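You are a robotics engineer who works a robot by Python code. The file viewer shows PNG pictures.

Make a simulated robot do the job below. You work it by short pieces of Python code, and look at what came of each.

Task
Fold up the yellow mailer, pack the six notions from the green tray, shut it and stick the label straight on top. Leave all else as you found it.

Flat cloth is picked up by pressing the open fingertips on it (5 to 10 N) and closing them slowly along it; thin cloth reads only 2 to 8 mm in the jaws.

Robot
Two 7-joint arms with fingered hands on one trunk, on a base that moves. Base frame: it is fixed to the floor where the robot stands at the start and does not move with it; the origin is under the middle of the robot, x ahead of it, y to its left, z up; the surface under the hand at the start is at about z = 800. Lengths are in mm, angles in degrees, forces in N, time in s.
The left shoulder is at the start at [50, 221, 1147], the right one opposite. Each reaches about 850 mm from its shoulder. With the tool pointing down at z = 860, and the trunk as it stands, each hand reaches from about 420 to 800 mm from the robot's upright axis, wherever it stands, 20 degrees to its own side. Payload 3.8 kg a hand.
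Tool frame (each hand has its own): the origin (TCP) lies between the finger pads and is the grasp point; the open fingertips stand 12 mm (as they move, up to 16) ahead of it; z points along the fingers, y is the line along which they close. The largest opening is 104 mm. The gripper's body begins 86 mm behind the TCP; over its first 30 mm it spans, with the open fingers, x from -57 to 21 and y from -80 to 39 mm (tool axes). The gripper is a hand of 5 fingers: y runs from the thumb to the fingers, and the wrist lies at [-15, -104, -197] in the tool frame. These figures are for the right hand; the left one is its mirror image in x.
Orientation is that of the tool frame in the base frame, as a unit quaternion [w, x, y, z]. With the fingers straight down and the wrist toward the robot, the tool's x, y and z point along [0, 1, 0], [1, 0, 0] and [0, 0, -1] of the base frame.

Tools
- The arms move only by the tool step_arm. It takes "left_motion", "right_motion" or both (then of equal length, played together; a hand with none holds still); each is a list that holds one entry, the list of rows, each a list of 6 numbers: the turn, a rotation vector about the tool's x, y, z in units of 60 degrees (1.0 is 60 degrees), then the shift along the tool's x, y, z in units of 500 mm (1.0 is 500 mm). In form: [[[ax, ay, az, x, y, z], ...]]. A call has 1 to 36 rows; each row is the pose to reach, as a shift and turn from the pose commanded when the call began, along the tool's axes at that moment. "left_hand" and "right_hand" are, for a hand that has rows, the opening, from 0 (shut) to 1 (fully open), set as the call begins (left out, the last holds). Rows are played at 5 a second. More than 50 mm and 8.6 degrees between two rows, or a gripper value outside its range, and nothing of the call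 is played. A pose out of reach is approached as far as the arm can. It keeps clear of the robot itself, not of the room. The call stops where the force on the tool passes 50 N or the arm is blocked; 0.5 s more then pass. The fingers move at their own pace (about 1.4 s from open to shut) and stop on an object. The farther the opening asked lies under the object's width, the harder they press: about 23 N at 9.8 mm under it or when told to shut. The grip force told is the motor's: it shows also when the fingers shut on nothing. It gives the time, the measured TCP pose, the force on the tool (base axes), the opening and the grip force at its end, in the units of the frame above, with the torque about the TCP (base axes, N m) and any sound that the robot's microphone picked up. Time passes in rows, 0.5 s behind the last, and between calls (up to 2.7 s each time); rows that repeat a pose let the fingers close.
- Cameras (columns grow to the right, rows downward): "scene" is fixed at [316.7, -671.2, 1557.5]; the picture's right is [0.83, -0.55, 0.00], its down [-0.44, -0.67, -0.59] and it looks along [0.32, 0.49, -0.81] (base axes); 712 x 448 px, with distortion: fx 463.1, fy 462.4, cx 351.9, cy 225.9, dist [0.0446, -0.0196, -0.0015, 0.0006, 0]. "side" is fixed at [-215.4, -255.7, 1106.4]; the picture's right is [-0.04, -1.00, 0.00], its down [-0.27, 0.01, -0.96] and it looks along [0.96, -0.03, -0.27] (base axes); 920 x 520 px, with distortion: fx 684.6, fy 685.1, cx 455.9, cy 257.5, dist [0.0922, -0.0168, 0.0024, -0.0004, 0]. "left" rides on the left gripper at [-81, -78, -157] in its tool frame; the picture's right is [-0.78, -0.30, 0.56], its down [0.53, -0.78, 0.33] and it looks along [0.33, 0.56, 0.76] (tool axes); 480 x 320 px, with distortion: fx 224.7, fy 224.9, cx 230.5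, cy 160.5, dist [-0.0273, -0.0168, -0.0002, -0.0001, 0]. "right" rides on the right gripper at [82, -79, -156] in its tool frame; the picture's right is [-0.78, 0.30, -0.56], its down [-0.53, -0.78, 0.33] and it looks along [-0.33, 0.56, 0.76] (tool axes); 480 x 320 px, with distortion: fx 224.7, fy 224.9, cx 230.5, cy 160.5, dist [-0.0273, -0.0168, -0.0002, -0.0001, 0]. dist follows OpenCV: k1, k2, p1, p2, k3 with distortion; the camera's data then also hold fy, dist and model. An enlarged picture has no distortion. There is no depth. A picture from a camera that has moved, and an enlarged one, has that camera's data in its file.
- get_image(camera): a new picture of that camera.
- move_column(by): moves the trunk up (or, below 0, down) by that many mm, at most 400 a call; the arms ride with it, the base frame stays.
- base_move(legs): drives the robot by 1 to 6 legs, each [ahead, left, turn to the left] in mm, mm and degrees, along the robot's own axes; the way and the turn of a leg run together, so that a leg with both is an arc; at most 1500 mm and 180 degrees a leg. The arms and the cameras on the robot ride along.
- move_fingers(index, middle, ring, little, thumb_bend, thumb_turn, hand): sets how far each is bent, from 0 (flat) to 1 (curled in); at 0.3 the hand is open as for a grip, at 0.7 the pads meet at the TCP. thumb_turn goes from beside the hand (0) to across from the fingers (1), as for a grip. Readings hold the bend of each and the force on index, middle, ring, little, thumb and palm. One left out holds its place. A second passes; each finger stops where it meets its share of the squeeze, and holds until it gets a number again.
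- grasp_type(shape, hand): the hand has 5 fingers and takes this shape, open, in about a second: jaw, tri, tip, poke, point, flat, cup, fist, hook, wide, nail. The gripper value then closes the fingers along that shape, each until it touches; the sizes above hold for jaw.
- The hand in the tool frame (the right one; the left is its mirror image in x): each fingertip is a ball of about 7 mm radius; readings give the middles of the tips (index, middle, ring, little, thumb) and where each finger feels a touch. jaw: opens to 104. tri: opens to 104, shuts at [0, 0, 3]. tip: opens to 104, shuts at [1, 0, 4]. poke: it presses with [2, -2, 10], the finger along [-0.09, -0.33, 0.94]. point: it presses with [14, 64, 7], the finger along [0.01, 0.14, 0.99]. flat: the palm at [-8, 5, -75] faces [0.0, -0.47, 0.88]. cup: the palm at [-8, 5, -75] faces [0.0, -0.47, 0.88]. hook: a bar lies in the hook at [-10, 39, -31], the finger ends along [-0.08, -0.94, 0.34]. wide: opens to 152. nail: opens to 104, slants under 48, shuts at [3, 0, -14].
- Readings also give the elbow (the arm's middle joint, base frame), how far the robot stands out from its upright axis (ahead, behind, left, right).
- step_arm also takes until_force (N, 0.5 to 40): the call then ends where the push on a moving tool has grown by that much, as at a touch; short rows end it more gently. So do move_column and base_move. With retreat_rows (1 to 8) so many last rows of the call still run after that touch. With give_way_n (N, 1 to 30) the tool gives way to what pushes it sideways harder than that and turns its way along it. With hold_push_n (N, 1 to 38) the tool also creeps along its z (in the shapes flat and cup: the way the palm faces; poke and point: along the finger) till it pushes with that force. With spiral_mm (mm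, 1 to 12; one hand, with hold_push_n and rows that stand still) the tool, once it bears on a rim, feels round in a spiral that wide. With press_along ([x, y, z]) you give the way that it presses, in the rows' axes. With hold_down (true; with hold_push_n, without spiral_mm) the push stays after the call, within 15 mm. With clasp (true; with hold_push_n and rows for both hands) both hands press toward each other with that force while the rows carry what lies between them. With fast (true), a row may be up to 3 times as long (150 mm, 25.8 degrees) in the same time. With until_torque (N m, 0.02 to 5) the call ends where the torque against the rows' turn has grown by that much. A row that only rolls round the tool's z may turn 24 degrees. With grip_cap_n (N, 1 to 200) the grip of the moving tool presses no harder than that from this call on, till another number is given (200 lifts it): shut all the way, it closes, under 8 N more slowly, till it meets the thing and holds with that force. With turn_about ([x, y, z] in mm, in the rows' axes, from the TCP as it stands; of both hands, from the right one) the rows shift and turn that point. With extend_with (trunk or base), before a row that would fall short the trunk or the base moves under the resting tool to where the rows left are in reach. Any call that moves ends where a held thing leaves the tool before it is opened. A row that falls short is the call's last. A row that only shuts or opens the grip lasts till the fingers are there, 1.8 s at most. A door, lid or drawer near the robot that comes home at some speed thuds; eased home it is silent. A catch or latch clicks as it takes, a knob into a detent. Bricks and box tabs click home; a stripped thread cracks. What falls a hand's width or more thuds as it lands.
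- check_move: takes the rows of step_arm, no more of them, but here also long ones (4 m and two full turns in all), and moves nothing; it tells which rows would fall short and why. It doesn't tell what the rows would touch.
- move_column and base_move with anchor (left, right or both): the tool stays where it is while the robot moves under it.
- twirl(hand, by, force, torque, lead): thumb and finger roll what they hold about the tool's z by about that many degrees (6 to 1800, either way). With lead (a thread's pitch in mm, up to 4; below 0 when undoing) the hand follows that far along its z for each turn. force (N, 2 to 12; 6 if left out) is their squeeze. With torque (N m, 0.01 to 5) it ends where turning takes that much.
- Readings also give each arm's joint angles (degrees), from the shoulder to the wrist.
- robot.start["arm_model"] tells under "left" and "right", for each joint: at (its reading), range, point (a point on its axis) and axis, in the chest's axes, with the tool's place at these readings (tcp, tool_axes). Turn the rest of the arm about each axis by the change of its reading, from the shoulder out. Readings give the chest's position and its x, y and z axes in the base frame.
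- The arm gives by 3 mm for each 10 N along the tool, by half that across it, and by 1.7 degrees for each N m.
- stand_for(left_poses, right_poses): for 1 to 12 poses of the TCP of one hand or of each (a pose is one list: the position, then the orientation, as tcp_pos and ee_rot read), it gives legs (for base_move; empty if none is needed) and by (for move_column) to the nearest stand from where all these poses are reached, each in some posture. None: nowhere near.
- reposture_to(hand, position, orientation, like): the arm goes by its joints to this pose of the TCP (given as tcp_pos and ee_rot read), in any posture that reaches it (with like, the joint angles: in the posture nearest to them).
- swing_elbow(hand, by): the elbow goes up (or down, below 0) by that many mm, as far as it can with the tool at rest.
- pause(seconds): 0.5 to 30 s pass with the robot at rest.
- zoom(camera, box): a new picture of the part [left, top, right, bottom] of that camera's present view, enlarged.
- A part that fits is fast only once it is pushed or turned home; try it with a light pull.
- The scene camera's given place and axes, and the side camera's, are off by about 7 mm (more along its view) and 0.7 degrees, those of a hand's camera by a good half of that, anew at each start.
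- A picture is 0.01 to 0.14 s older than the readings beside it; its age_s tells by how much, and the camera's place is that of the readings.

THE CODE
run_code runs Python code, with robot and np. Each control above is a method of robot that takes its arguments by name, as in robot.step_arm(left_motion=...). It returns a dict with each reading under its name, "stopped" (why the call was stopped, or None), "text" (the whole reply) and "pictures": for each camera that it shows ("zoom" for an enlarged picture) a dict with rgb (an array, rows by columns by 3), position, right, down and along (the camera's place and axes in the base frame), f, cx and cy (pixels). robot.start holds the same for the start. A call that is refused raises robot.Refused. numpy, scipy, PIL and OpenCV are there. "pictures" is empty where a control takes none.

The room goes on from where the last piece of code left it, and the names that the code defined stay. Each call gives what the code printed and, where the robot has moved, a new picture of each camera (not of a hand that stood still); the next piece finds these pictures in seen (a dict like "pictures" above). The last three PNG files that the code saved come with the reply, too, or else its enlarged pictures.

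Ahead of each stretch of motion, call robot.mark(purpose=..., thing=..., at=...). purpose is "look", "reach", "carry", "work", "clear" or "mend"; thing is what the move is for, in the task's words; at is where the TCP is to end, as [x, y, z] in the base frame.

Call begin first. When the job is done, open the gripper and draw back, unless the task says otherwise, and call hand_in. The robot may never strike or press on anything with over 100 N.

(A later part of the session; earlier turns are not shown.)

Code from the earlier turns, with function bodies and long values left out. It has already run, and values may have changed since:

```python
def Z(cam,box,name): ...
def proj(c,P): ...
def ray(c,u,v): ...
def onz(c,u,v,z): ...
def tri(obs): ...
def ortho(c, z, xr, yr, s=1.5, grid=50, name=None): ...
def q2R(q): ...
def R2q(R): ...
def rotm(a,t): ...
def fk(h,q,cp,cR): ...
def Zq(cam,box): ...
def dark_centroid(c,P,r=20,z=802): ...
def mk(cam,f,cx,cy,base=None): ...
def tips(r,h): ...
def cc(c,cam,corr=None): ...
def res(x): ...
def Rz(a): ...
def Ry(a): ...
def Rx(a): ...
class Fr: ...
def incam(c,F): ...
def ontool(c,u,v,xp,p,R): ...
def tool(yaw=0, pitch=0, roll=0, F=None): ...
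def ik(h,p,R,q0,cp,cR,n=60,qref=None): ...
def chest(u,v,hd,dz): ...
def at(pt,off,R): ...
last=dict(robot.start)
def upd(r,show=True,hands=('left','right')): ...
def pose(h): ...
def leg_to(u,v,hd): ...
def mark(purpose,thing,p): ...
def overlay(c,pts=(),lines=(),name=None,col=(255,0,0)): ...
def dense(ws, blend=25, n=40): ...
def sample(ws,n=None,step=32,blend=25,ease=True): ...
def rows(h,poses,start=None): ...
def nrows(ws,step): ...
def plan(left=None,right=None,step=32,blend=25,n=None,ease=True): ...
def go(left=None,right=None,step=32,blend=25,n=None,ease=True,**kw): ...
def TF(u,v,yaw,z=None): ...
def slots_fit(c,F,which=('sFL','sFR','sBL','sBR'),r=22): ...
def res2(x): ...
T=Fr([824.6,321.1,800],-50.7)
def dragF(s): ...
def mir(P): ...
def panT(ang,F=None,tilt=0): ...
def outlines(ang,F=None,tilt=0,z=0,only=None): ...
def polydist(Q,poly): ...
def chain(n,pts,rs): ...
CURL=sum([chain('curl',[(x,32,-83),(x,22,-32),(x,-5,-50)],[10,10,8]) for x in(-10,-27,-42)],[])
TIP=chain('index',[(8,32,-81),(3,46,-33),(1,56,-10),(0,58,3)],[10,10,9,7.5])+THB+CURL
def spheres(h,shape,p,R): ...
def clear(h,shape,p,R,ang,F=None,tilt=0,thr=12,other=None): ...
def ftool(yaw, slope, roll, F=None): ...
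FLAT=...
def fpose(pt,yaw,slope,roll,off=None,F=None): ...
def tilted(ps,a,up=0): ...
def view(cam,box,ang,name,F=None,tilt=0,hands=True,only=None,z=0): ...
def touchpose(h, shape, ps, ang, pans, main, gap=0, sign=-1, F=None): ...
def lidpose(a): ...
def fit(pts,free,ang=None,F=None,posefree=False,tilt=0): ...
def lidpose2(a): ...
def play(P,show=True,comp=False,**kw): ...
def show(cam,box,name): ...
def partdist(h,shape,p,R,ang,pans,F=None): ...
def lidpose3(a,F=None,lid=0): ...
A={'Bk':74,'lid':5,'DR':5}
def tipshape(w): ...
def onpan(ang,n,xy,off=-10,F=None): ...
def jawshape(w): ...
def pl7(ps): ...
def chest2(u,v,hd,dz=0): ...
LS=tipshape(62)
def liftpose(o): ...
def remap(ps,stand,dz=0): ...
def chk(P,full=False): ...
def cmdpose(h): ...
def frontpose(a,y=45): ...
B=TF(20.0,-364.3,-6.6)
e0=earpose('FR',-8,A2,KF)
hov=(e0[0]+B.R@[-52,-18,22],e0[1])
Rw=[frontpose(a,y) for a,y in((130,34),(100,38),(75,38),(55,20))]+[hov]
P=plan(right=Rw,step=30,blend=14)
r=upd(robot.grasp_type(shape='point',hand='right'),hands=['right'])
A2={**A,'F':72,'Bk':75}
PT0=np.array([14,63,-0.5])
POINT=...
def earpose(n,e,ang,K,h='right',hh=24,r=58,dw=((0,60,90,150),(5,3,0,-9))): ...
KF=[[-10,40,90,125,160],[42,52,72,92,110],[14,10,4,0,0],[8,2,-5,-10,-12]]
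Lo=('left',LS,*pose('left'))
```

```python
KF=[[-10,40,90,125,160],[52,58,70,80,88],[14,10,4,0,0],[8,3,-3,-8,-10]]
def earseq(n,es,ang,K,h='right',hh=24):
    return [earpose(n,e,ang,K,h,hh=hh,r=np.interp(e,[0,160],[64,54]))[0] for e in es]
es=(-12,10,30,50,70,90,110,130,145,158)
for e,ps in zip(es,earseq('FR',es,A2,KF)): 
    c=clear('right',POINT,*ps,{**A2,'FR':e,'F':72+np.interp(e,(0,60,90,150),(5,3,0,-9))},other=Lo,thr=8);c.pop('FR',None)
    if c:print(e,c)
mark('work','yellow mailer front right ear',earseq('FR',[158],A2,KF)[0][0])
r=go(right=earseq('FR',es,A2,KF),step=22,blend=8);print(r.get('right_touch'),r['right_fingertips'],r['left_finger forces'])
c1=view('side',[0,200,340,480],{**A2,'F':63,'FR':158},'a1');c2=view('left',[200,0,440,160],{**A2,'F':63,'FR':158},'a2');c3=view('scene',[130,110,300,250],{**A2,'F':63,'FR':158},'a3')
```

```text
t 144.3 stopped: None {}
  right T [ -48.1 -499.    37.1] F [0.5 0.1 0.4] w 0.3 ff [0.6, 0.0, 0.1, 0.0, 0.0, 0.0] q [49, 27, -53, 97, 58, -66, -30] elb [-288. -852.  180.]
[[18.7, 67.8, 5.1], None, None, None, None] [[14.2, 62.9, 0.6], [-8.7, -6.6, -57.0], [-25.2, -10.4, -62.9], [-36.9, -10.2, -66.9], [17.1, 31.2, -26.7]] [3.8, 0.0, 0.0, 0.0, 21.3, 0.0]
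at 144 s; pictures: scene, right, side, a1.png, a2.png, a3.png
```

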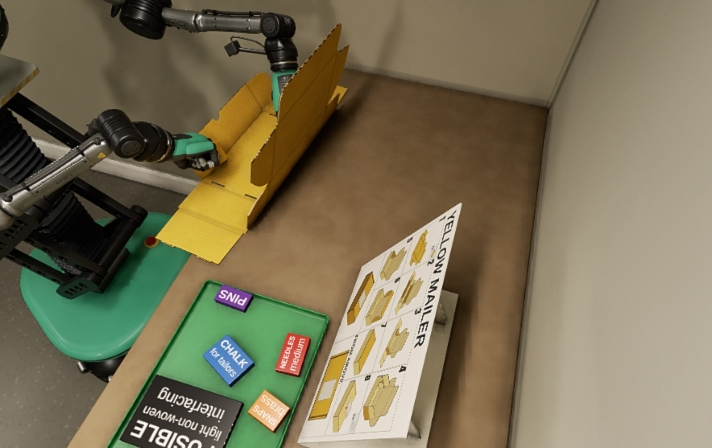

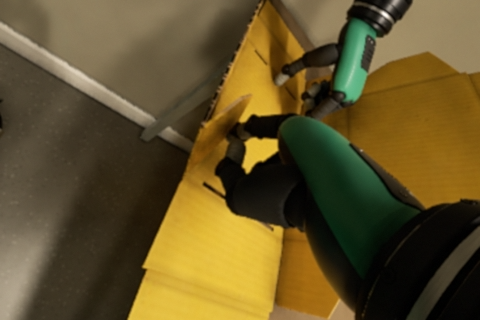

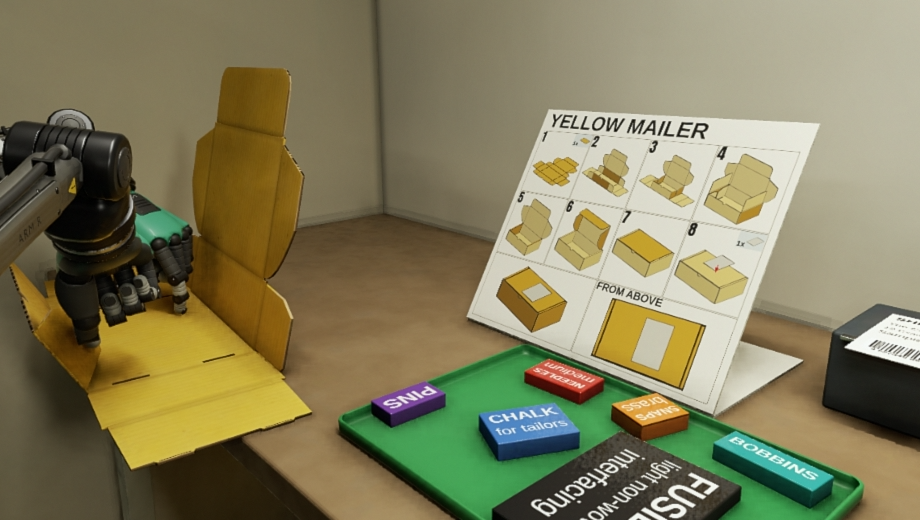

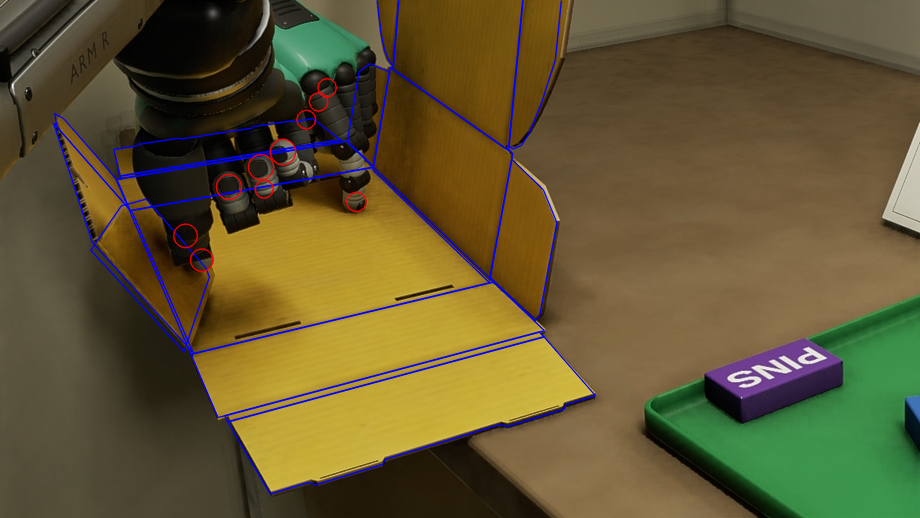

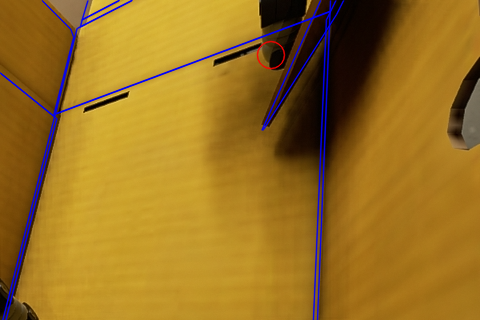

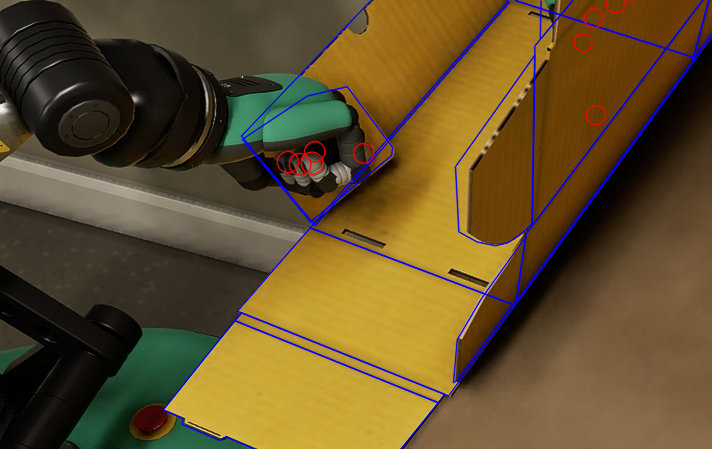

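```python
KB=[[-10,40,90,125,160],[82,76,62,48,38],[22,16,6,0,-3],[14,10,4,2,2]]
es=(-14,10,30,50,70,90,110,130,145,159)
A2f={**A2,'FR':84}
for e,ps in zip(es,earseq('BR',es,A2f,KB)):
    an={**A2f,'BR':e,'Bk':75+np.interp(e,(0,60,90,150),(5,3,0,-9))}
    print(e,B.l(ps[0]+ps[1]@PT0).round(0),clear('right',POINT,*ps,an,other=Lo,thr=10))
def ppose(pt,yaw,pit,ro=0,h='right'):
    R=tool(yaw,pit,ro,F=B);return B.w(pt)-R@(PT0*([1,1,1] if h=='right' else [-1,1,1])),R
W1=earseq('FR',(135,105,80),A2,KF)+[ppose([0,-190,40],74,14,3),ppose([70,-228,32],80,20,10),ppose([108,-218,24],82,22,14)]+earseq('BR',[-14],A2f,KB)
a=sample([pose('right')]+W1,step=28,blend=10)
for i,ps in enumerate(a): print(i,clear('right',POINT,*ps,A2f,thr=7),end=';')
b=sample(earseq('BR',es,A2f,KB),step=20,blend=8);print(len(a),len(b))
_=chk({'right':a+b})
```

```text
-14 [ 110. -185.   17.] {'BR': (0.0, 'index')}
10 [  82. -189.   22.] {'BR': (-0.0, 'index')}
30 [  62. -184.   26.] {'BR': (-0.0, 'index')}
50 [  45. -172.   30.] {'BR': (0.0, 'index')}
70 [  34. -154.   34.] {'BR': (-0.0, 'index')}
90 [  30. -135.   37.] {'BR': (-0.0, 'index')}
110 [  33. -114.   39.] {'BR': (-0.0, 'index')}
130 [ 43. -96.  38.] {'BR': (0.0, 'index')}
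145 [ 54. -86.  36.] {'BR': (0.0, 'index')}
159 [ 64. -78.  32.] {'BR': (-0.0, 'index')}
0 {'FR': (-10.0, 'thumb')};1 {'FR': (-10.0, 'curl')};2 {'FR': (-8.0, 'thumb')};3 {'FR': (-9.7, 'index')};4 {'FR': (-4.2, 'index')};5 {};6 {};7 {};8 {};9 {};10 {'TRAY': (11.7, 'curl')};11 {'TRAY': (7.5, 'curl')};12 {};13 {};14 {};15 19
right hand would fall short: row 12, 13, 14, 15, 16, 17, 18 (row 12: the arm is stretched; short by 17.0 mm and 2.0 degrees; another posture of the arm reaches the last pose; with extend_with the robot looks for a place from which the rows are in reach)
at 144 s; pictures: scene, side
```

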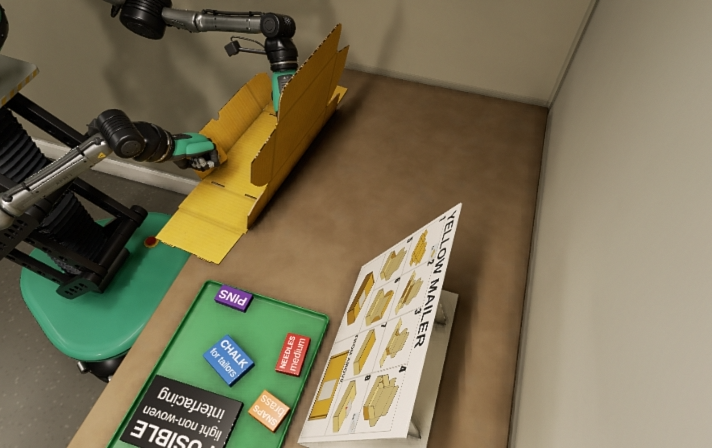

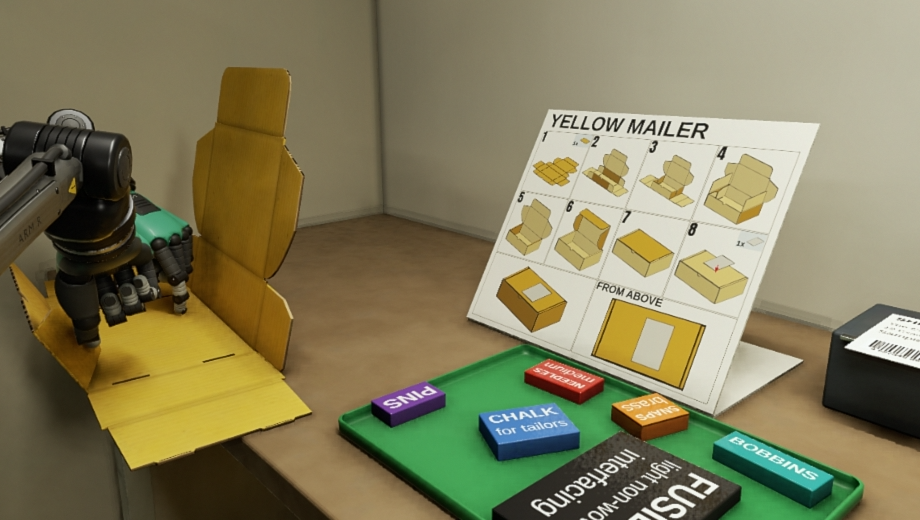

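```python
KB=[[-14,40,90,125,160],[68,66,56,46,38],[16,12,6,0,-3],[8,6,4,2,2]]
for e,ps in zip(es[:4],earseq('BR',es[:4],A2f,KB)):
    an={**A2f,'BR':e,'Bk':75+np.interp(e,(0,60,90,150),(5,3,0,-9))}
    print(e,B.l(ps[0]+ps[1]@PT0).round(0),partdist('right',POINT,*ps,an,['BR']),clear('right',POINT,*ps,an,other=Lo,thr=10))
W1=earseq('FR',(135,105,80),A2,KF)+[ppose([0,-190,42],68,12,3),ppose([72,-226,36],68,16,8),ppose([112,-216,26],68,16,8)]+earseq('BR',[-14],A2f,KB)
a=sample([pose('right')]+W1,step=28,blend=10)
for i,ps in enumerate(a[5:]): print(i+5,clear('right',POINT,*ps,A2f,thr=7),end=';')
b=sample(earseq('BR',es,A2f,KB),step=22,blend=8);print(len(a),len(b))
r=chk({'right':a+b})
if r['text'].startswith('every'):
    mark('work','yellow mailer back right ear',b[-1][0])
    r=play({'right':a+b});print(r.get('right_touch'),r['left_finger forces'])
    An={**A2f,'Bk':66,'BR':158}
    c1=view('side',[0,200,340,480],An,'a1');c2=view('left',[150,0,440,190],An,'a2');c3=view('scene',[130,110,300,250],An,'a3')
```

```text
-14 [ 117. -183.   16.] {'index': 0.0, 'curl': 33.5, 'thumb': 9.7, 'palm': 45.0, 'flange': 114.0, 'cam': 168.1} {'BR': (0.0, 'index')}
10 [  85. -190.   22.] {'index': 0.1, 'curl': 36.9, 'thumb': 15.4, 'palm': 49.0, 'flange': 118.8, 'cam': 172.8} {'BR': (0.1, 'index')}
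30 [  62. -184.   26.] {'index': -0.0, 'curl': 38.3, 'thumb': 16.9, 'palm': 49.9, 'flange': 119.8, 'cam': 174.5} {'BR': (-0.0, 'index')}
50 [  45. -172.   30.] {'index': 0.0, 'curl': 41.8, 'thumb': 19.5, 'palm': 51.7, 'flange': 121.6, 'cam': 175.3} {'BR': (0.0, 'index')}
5 {};6 {};7 {};8 {};9 {};10 {};11 {};12 {};13 {};14 {};15 14
every row is in reach
t 150.6 stopped: None {}
  right T [  27.1 -495.4   36.4] F [-0.1  0.1  0. ] w 95.9 ff [0.9, 0.0, 0.1, 0.0, 0.0, 0.1] q [54, 16, -52, 83, 36, -70, 19] elb [-263. -797.  188.]
[[10.2, 68.0, 4.9], None, None, None, None] [2.3, 0.1, 0.1, 0.0, 21.8, 0.0]
at 151 s; pictures: scene, right, left, side, a1.png, a2.png, a3.png
```

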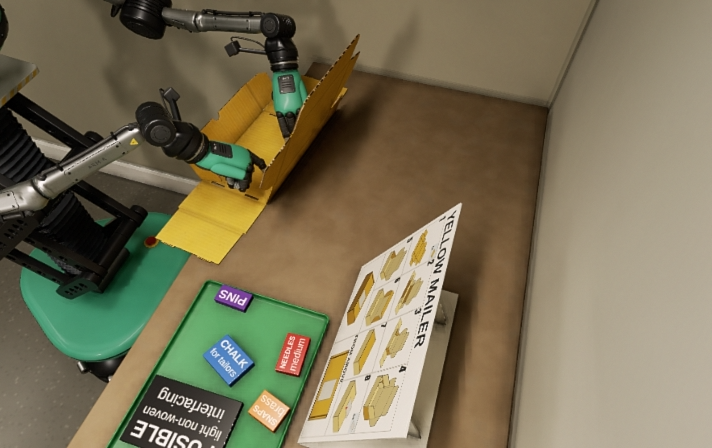

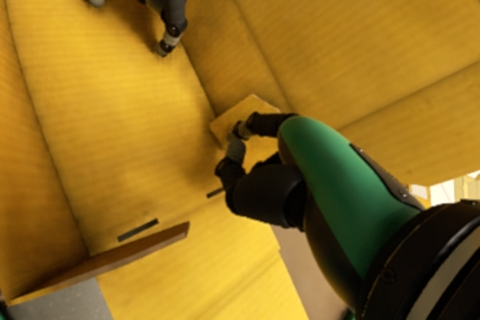

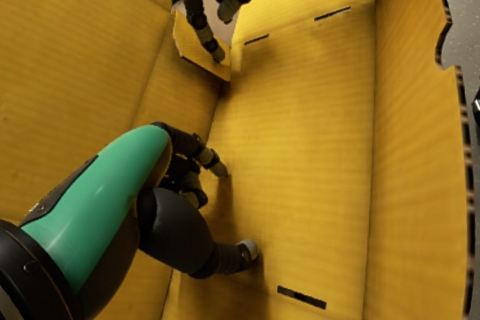

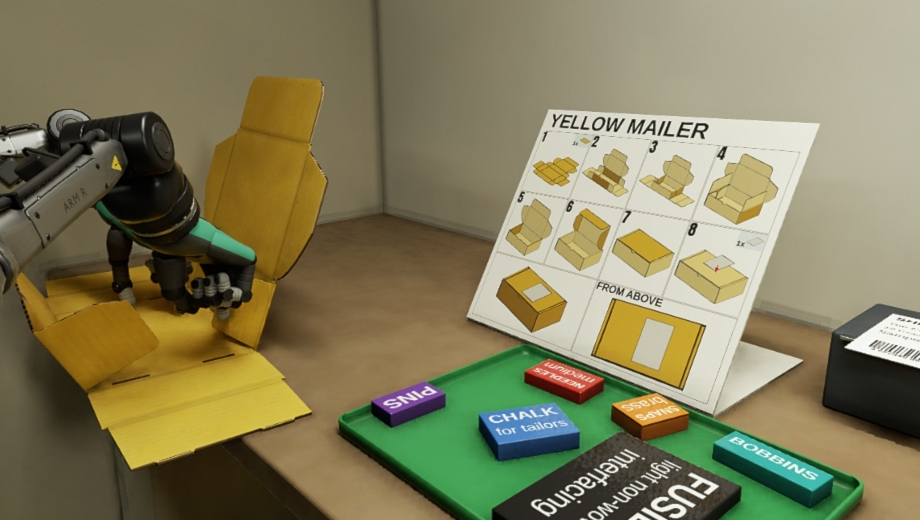

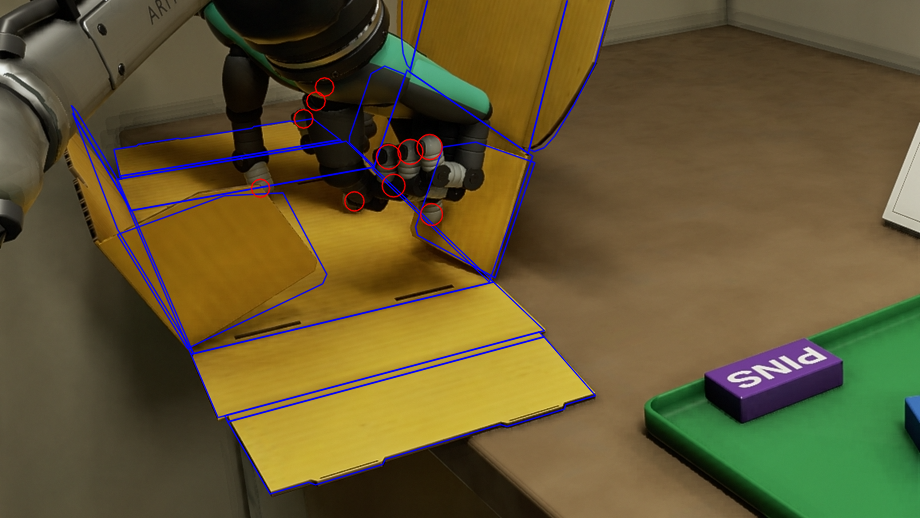

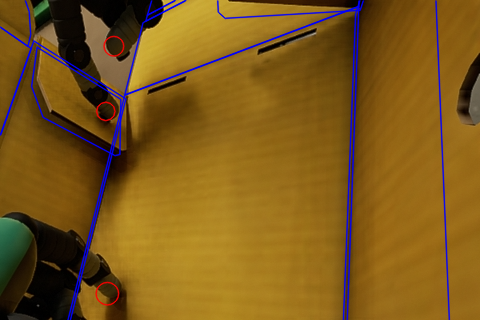

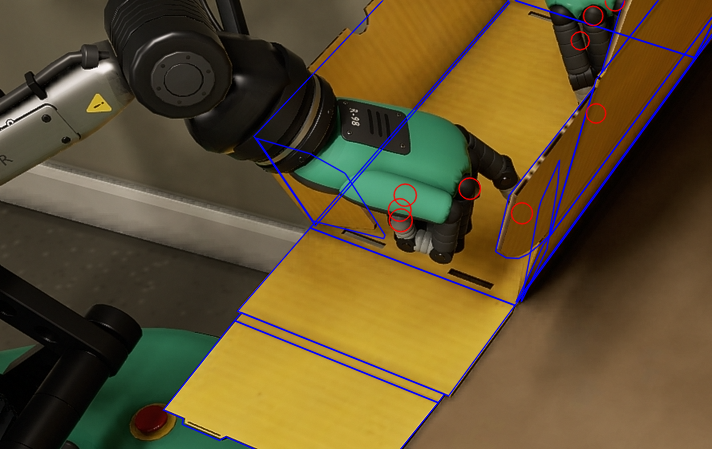

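```python
A3={**A2f,'F':65,'Bk':70,'BR':84}
W=earseq('BR',(135,105,78),A2f,KB)+[ppose([15,-200,55],60,15,3),ppose([-25,-300,45],56,40,0)]
P=plan(right=W,step=30,blend=12)
for i,ps in enumerate(P['right']): print(i,clear('right',POINT,*ps,A3,thr=7),end=';')
chk(P)
mark('reach','yellow mailer right side flap',liftpose(0)[0])
r=play(P)
c1=show('side',[0,200,340,480],'a1');c2=show('left',[120,0,480,240],'a2');c3=show('scene',[150,60,340,230],'a3')
```

```text
0 {'BR': (-9.2, 'curl')};1 {'BR': (-10.0, 'curl')};2 {'BR': (0.8, 'thumb')};3 {'BR': (-9.6, 'index')};4 {'BR': (0.4, 'index')};5 {};6 {};7 {};8 {};9 {};10 {};11 {};12 {};every row is in reach
t 154.3 stopped: None {}
  right T [ -58.8 -703.8    8.8] F [-0.5 -0.8 -0.9] w 95.9 ff [0.1, 0.0, 0.0, 0.0, 0.0, 0.0] q [-5, 44, -8, 104, 118, -31, -82] elb [-492. -952.  159.]
at 154 s; pictures: scene, right, side, a1.png, a2.png, a3.png
```

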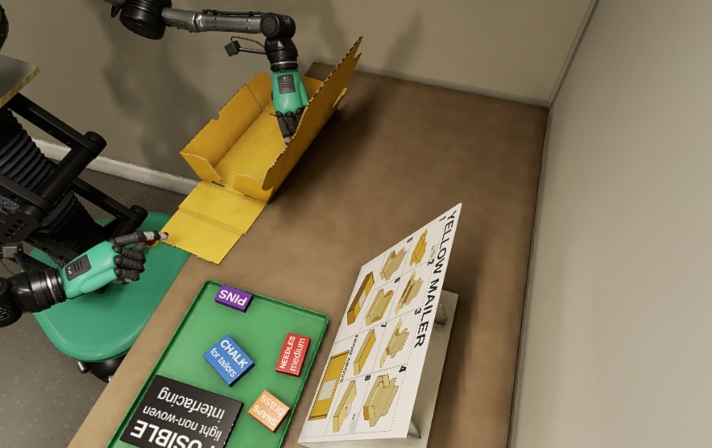

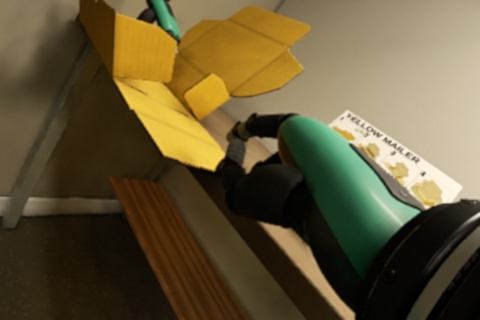

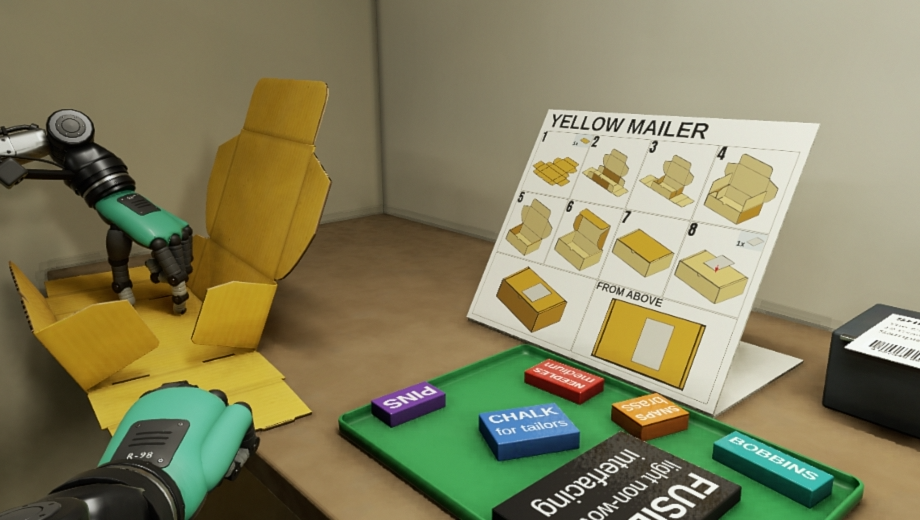

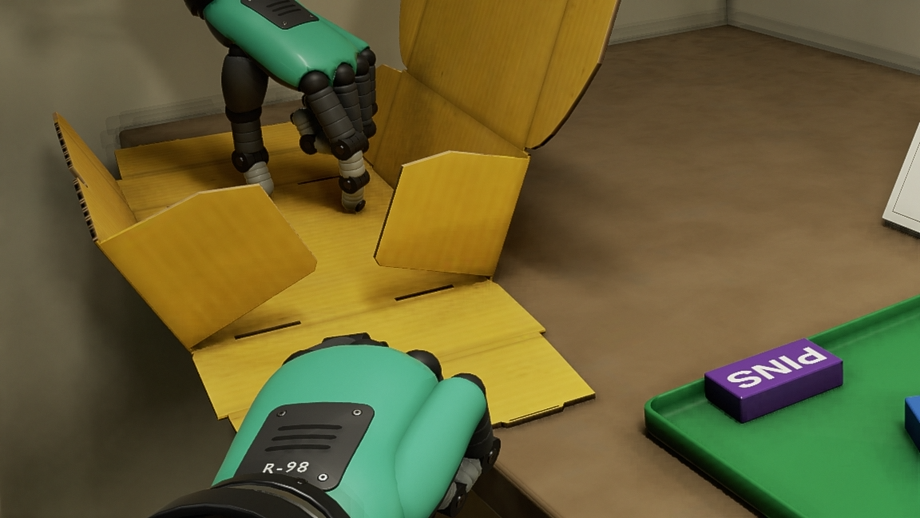

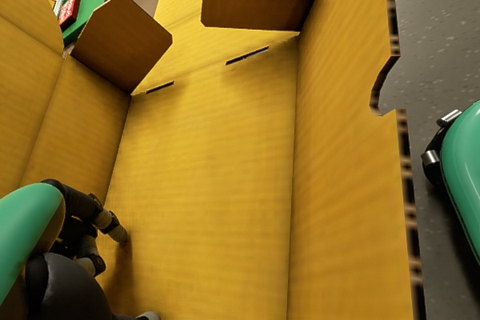

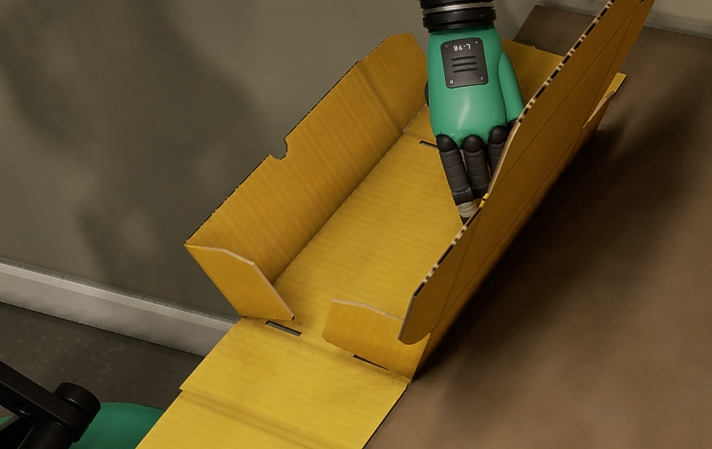

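```python
pts=[(c1,'FR',(-139.5,-201,-1.5),(260,185)),(c1,'FR',(-151,-176,-1.5),(196,194)),(c1,'FR',(-87,-201,-1.5),(316,261)),(c1,'F',(-158,-125.5,-1.5),(99,241)),
(c1,'BR',(139.5,-201,-1.5),(404,166)),(c1,'BR',(151,-176,-1.5),(451,153)),(c1,'BR',(87,-201,-1.5),(375,258)),(c1,'Bk',(158.5,-125.5,-1.5),(529,153)),
(c3,'FR',(-139.5,-201,-1.5),(253,264)),(c3,'FR',(-87,-201,-1.5),(292,317)),(c3,'BR',(139.5,-201,-1.5),(332,301)),(c3,'F',(-158,-125.5,-1.5),(185,244)),(c3,'DR',(281.5,-187.5,-1.5),(412,296)),
(c1,'base',(-42,-122.2),(267,330)),(c1,'base',(42,-122.2),(424,293)),(c3,'base',(-42,-122.2),(284,328))]
A3,G=fit(pts,['F','Bk','FR','BR','lid'],A3,posefree=True)
_=overlay(c1,[],outlines(A3,G),'a1');_=overlay(c3,[],outlines(A3,G),'a3')
```

```text
{'Bk': 67.8, 'lid': 0.4, 'DR': 5, 'F': 64.4, 'FR': 83.7, 'BR': 80.6} res [-0.3, 0.3, 2.3, 0.7, 0.4, -0.1, -2.9, -0.0, -0.3, 0.6, -0.2, 0.6, 0.3, 0.2, 1.2, 1.0, 0.1, 0.6, 0.8, -0.3, -0.0, -0.4, -1.1, -1.0, 0.3, -0.4, 0.4, -0.4, 0.4, -0.5, -0.0, -0.4] [  20.5 -363.4    3. ] -6.5
at 154 s; pictures: a1.png, a3.png
```

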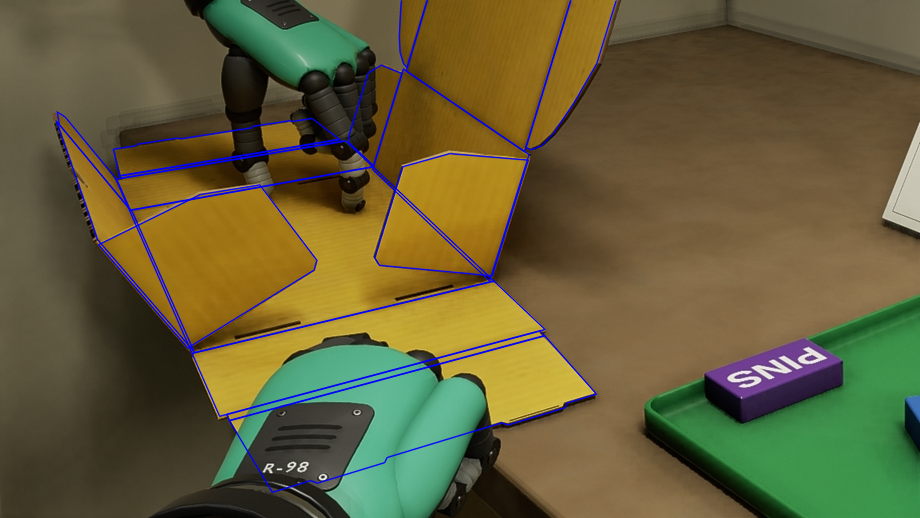

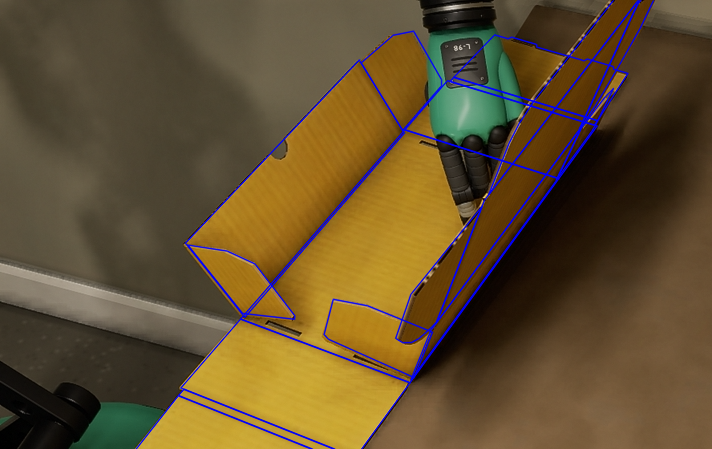

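```python
B=G
Rl=tool(-96,-0.6,0,F=B);Lp2=(B.w([0.5,-152,7])-Rl@np.array([0,58.5,3.3]),Rl)
print(B.l(Lp2[0]),clear('left',TIP,*Lp2,A3,thr=15))
p,R=pose('left')
Lw=[(p+[0,0,26],R),(B.w([4,10,42]),tool(-90,0,0,F=B)),(Lp2[0]+B.R@[0,14,32],Rl),(Lp2[0]+[0,0,16],Rl)]
def prepose(f,s='R'):
    sg=-1 if s=='R' else 1
    yaw,pit,d=[np.interp(f,[0,35,90,130],k) for k in([52,60,76,80],[52,44,24,10],[279,279,276,273])]
    R=tool(-sg*yaw,pit,0,F=B);an={**A3,'S'+s:f/2,'I'+s:f/2};h='right' if s=='R' else 'left'
    return touchpose(h,POINT,(onpan(an,'I'+s,(-22,sg*d))-R@(PT0*[-sg,1,1]),R),an,['I'+s],'I'+s),an
for f in(0,20,45,70,95,115,126):
    ps,an=prepose(f);print(f,B.l(ps[0]+ps[1]@PT0).round(0),clear('right',POINT,*ps,an,other=('left',TIP,*Lp2),thr=14),{k:v for k,v in clear('left',TIP,*Lp2,an).items() if k=='IR'})
p0=prepose(0)[0];p0m=(p0[0]+[0,0,-9],p0[1])
Rw=[ppose([-48,-330,10],52,50,0),ppose([-40,-312,-22],52,52,0),p0m]
P=plan(left=Lw,right=Rw,step=28,blend=12)
for i,(l,r_) in enumerate(zip(P['left'],P['right'])):
    print(i,clear('left',TIP,*l,A3,thr=9),clear('right',POINT,*r_,A3,thr=9))
_=chk(P);_=chk({'right':P['right']+[prepose(f)[0] for f in(0,20,45,70,95,126)]})
```

```text
[  6.61096764 -93.85802672  10.91241843] {'base': (1.5, 'thumb'), 'FR': (6.2, 'index'), 'BR': (-3.9, 'curl'), 'OR': (-0.2, 'index'), 'TABLE': (2.8, 'index')}
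0 [ -22. -279.  -20.] {'IR': (0.1, 'index')} {}
20 [ -22. -279.   10.] {'IR': (0.0, 'index'), 'TABLE': (11.4, 'curl')} {}
45 [ -22. -266.   40.] {'IR': (-0.0, 'index')} {}
70 [ -22. -243.   58.] {'IR': (0.0, 'index')} {}
95 [ -22. -216.   65.] {'IR': (-0.0, 'index')} {}
115 [ -22. -195.   62.] {'IR': (-0.0, 'index')} {}
126 [ -22. -184.   57.] {'IR': (-0.0, 'index')} {}
0 {'base': (5.5, 'thumb'), 'OL': (8.5, 'thumb'), 'TABLE': (8.5, 'thumb')} {}
1 {} {}
2 {} {}
3 {} {}
4 {} {}
5 {} {}
6 {} {}
7 {} {}
8 {} {}
9 {} {}
10 {} {}
11 {'FR': (8.8, 'index'), 'BR': (6.1, 'index')} {}
12 {'BR': (3.1, 'curl')} {'IR': (8.5, 'index')}
13 {'BR': (-1.1, 'curl')} {'IR': (8.0, 'index')}
every row is in reach
every row is in reach
at 154 s; pictures: scene, side
```

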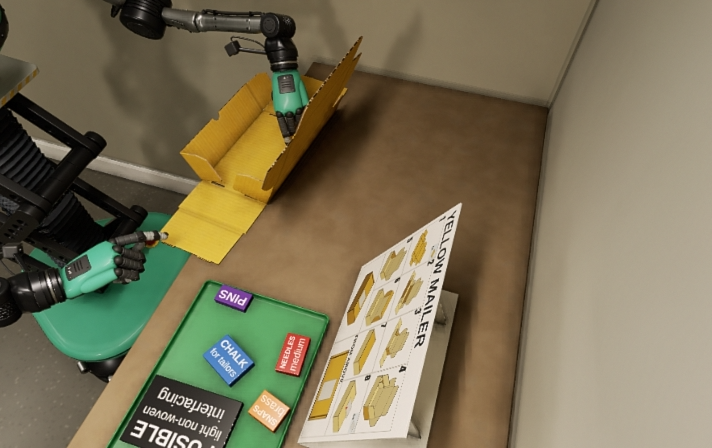

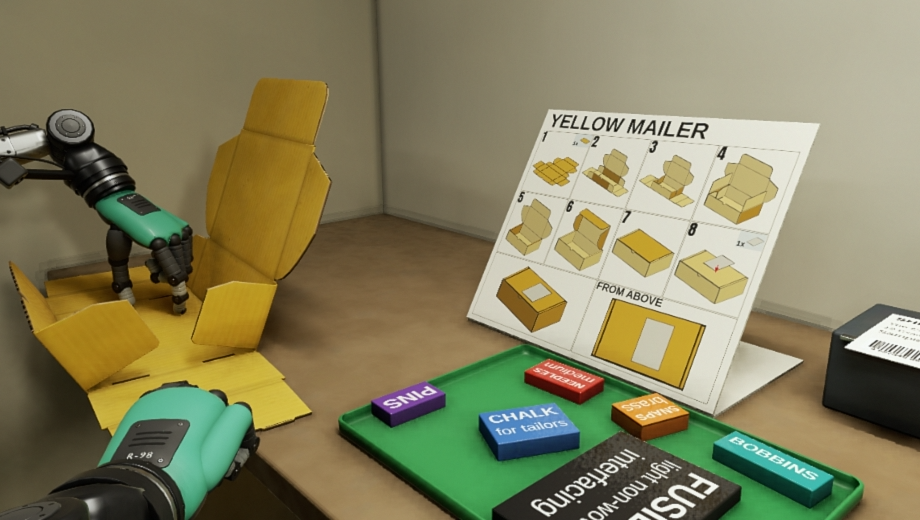

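```python
mark('reach','yellow mailer right side flap',Lp2[0])
r=play(P,comp=True,left_hand=1.0)
print(B.l(tips(last,'left')).round(0),B.l(tips(last,'right'))[0].round(0))
c1=view('side',[0,200,340,480],A3,'a1');c2=view('left',[120,20,400,260],A3,'a2')
```

```text
t 158.3 stopped: None {}
  left T [  14.9 -455.6   30.3] F [1.2 0.4 0.4] w 104.2 ff [0.0, 0.0, 0.0, 0.0, 0.1, 0.1] q [60, 9, -35, 52, 70, -92, -81] elb [-264. -267.  215.]
  right T [ -50.5 -677.1  -76.5] F [-0.3 -0.2  0.1] w 95.9 ff [0.0, 0.0, 0.0, 0.0, 0.0, 0.1] q [-2, 20, -3, 81, 127, -45, -114] elb [-497. -847.   91.]
[[  -1. -150.   25.]
 [  14.  -89.   74.]
 [  31.  -88.   82.]
 [  43.  -88.   89.]
 [  11.  -33.   25.]] [ -23. -281.  -31.]
at 158 s; pictures: scene, right, left, side, a1.png, a2.png
```

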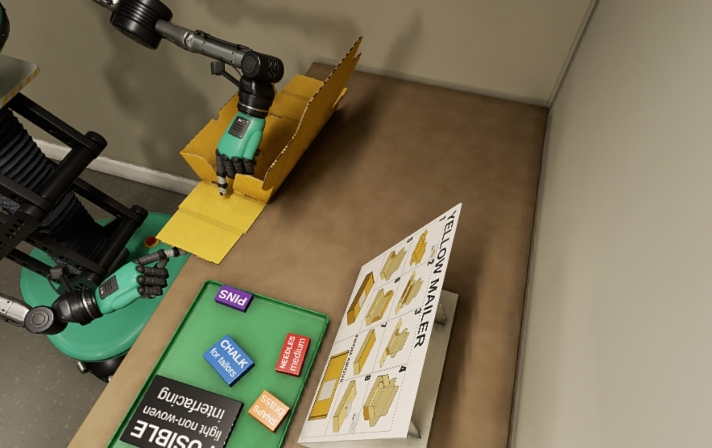

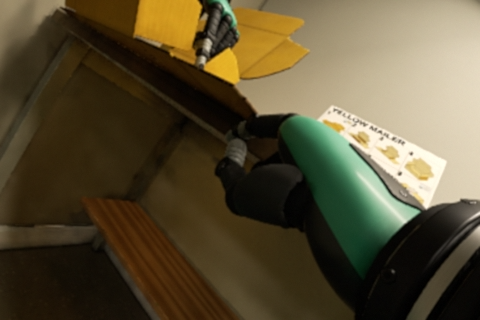

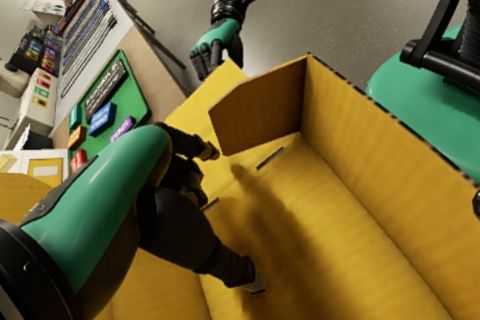

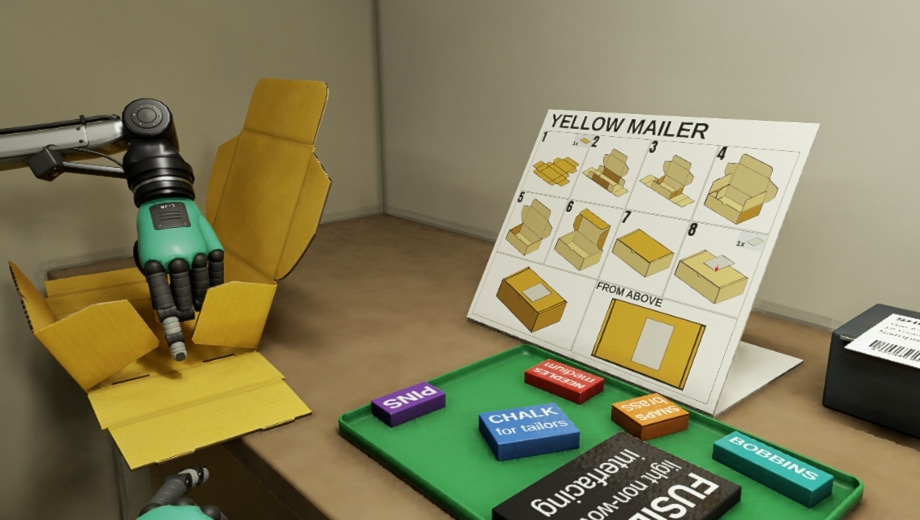

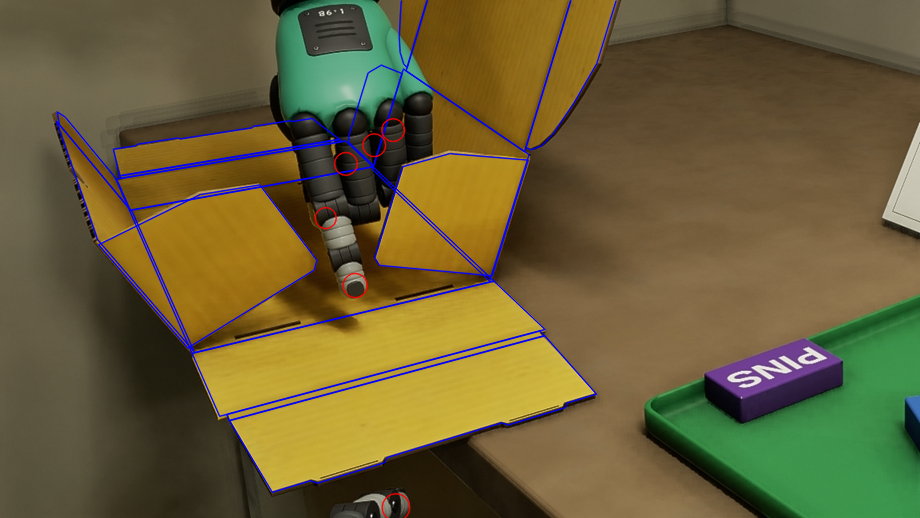

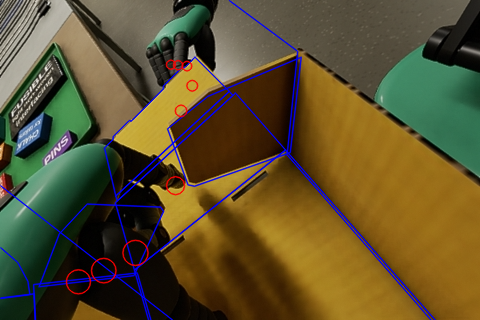

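```python
Rl=tool(-96,-1.0,0,F=B);Lp2=(B.w([0.5,-153,7])-Rl@np.array([0,58.5,3.3]),Rl)
mark('work','yellow mailer right side flap',Lp2[0])
r=play({'left':sample([pose('left'),Lp2],n=3)+[Lp2]*3},hold_push_n=26,hold_down=True);print(r.get('left_touch'),B.l(tips(last,'left'))[[0,4]].round(0))
mark('work','yellow mailer right inner wall',prepose(126)[0][0])
r=go(right=[prepose(f)[0] for f in(0,15,30,45,58,70)],step=18,blend=6);print(r.get('right_touch'),r['left_finger forces'])
An={**A3,'SR':35,'IR':35}
c1=view('side',[0,200,340,480],An,'a1');c3=view('scene',[130,110,300,280],An,'a3')
```

```text
t 159.8 stopped: None {}
  left T [  15.8 -458.1    9.9] F [-2.9  6.6 27. ] w 96.8 ff [17.5, 0.0, 0.0, 0.0, 9.3, 0.0] q [60, 7, -36, 48, 69, -89, -85] elb [-267. -273.  213.]
[[-2.5, 63.8, 7.4], None, None, None, [-0.4, -61.0, 6.1]] [[  -0. -153.    4.]
 [  11.  -34.    6.]]
t 162.5 stopped: None {}
  right T [ -39.7 -657.9   26.5] F [ 0.6 -1.3 -1.1] w 95.9 ff [2.1, 0.1, 0.1, 0.1, 0.0, 0.1] q [17, 49, -25, 99, 108, -41, -68] elb [-412. -954.  174.]
[[17.8, 68.1, 4.3], None, None, None, None] [18.0, 0.1, 0.1, 0.0, 8.3, 0.0]
at 163 s; pictures: scene, right, left, side, a1.png, a3.png
```

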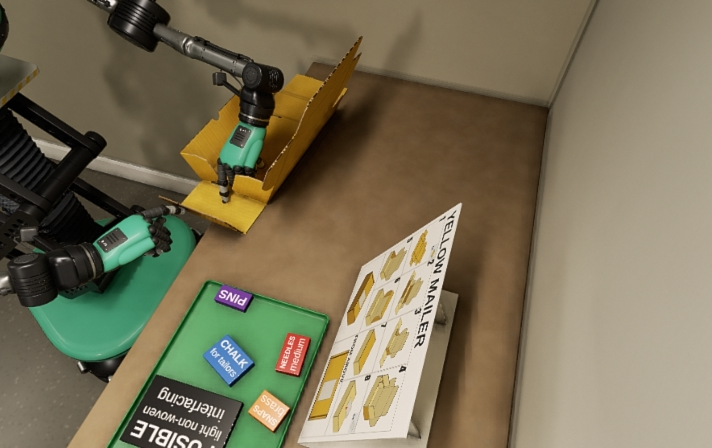

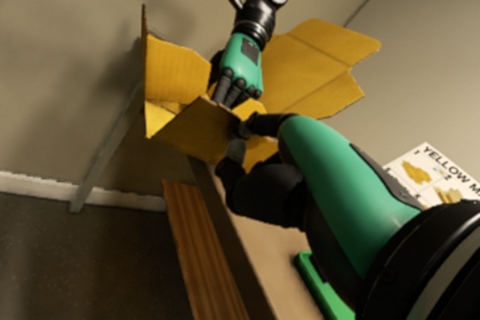

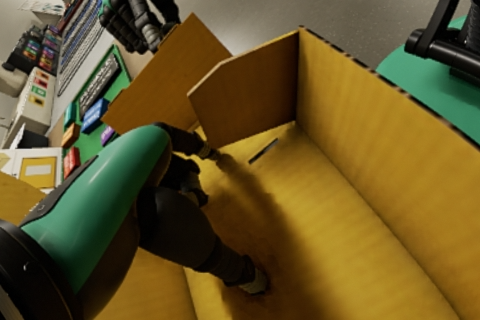

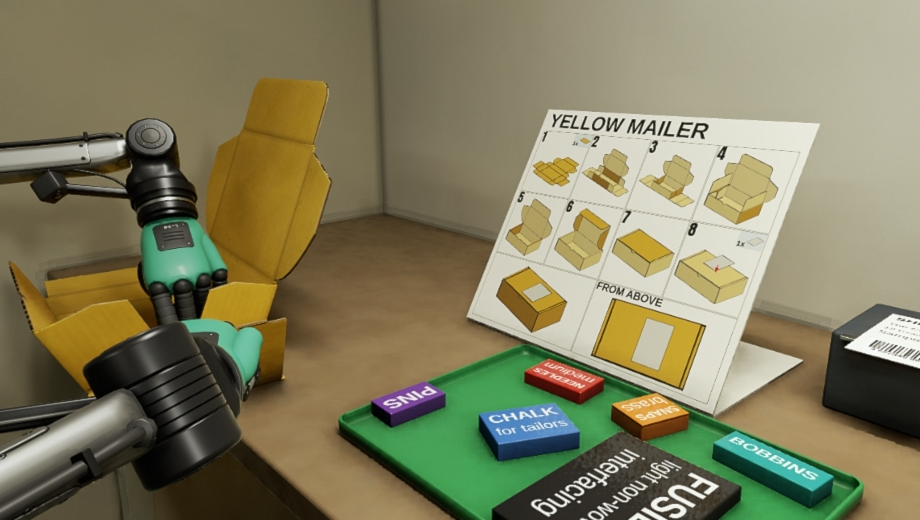

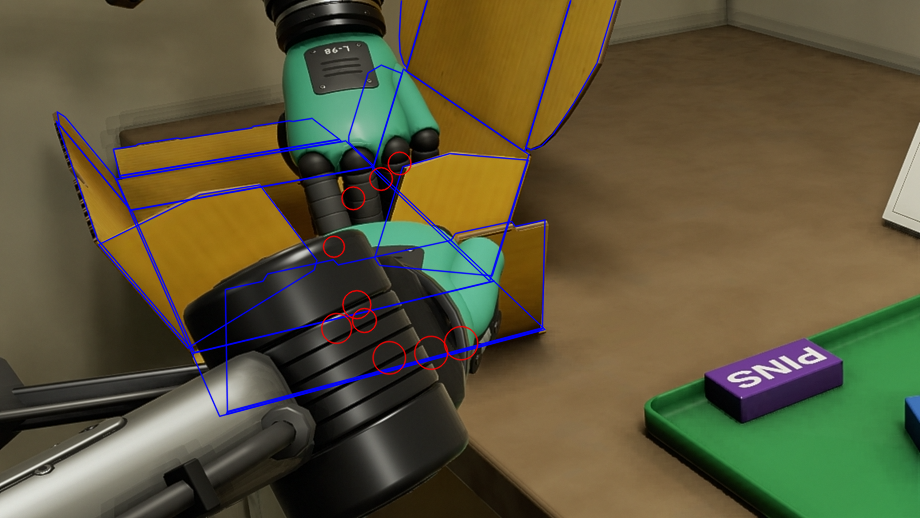

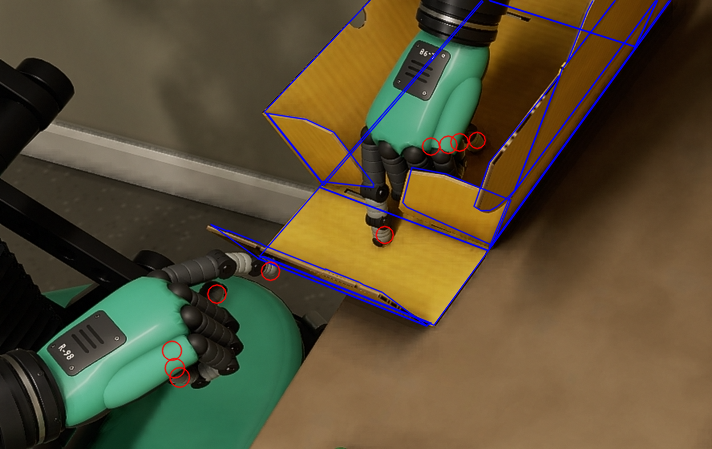

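```python
Lo=('left',TIP,*pose('left'))
for f in(126,130,134): print(f,{k:v for k,v in clear(*Lo,{**A3,'SR':f/2,'IR':f/2},thr=20).items() if k=='IR'})
r=go(right=[prepose(f)[0] for f in(85,100,115,126,133)],step=18,blend=6);print(r.get('right_touch'),r['left_finger forces'])
An={**A3,'SR':66,'IR':66}
c1=view('scene',[130,110,300,280],An,'a1')
r=go(right=[prepose(f)[0] for f in(115,95,75,55,42)],step=26,blend=6);print(r.get('right_touch'),r['left_finger forces'])
An={**A3,'SR':30,'IR':30}
c2=view('side',[0,200,340,480],An,'a2');c3=view('scene',[130,110,300,280],An,'a3')
```

```text
126 {}
130 {'IR': (16.4, 'index')}
134 {'IR': (11.5, 'index')}
t 167.5 stopped: None {}
  right T [ -25.4 -600.2   47.6] F [-0.  -1.   1.6] w 0.0 ff [1.5, 0.0, 0.0, 0.0, 0.0, 0.0] q [46, 42, -45, 95, 84, -59, -42] elb [-318. -921.  203.]
[[18.8, 69.1, 4.9], None, None, None, None] [17.4, 0.0, 0.0, 0.0, 8.4, 0.1]
t 170.8 stopped: None {}
  right T [ -44.5 -672.9   -2.8] F [ 1.2 -0.1 -0.1] w 96.2 ff [0.0, 0.0, 0.0, 0.0, 0.1, 0.0] q [4, 40, -14, 95, 119, -38, -87] elb [-462. -931.  140.]
None [17.5, 0.0, 0.0, 0.1, 8.6, 0.1]
at 172 s; pictures: scene, right, left, side, a1.png, a2.png, a3.png
```

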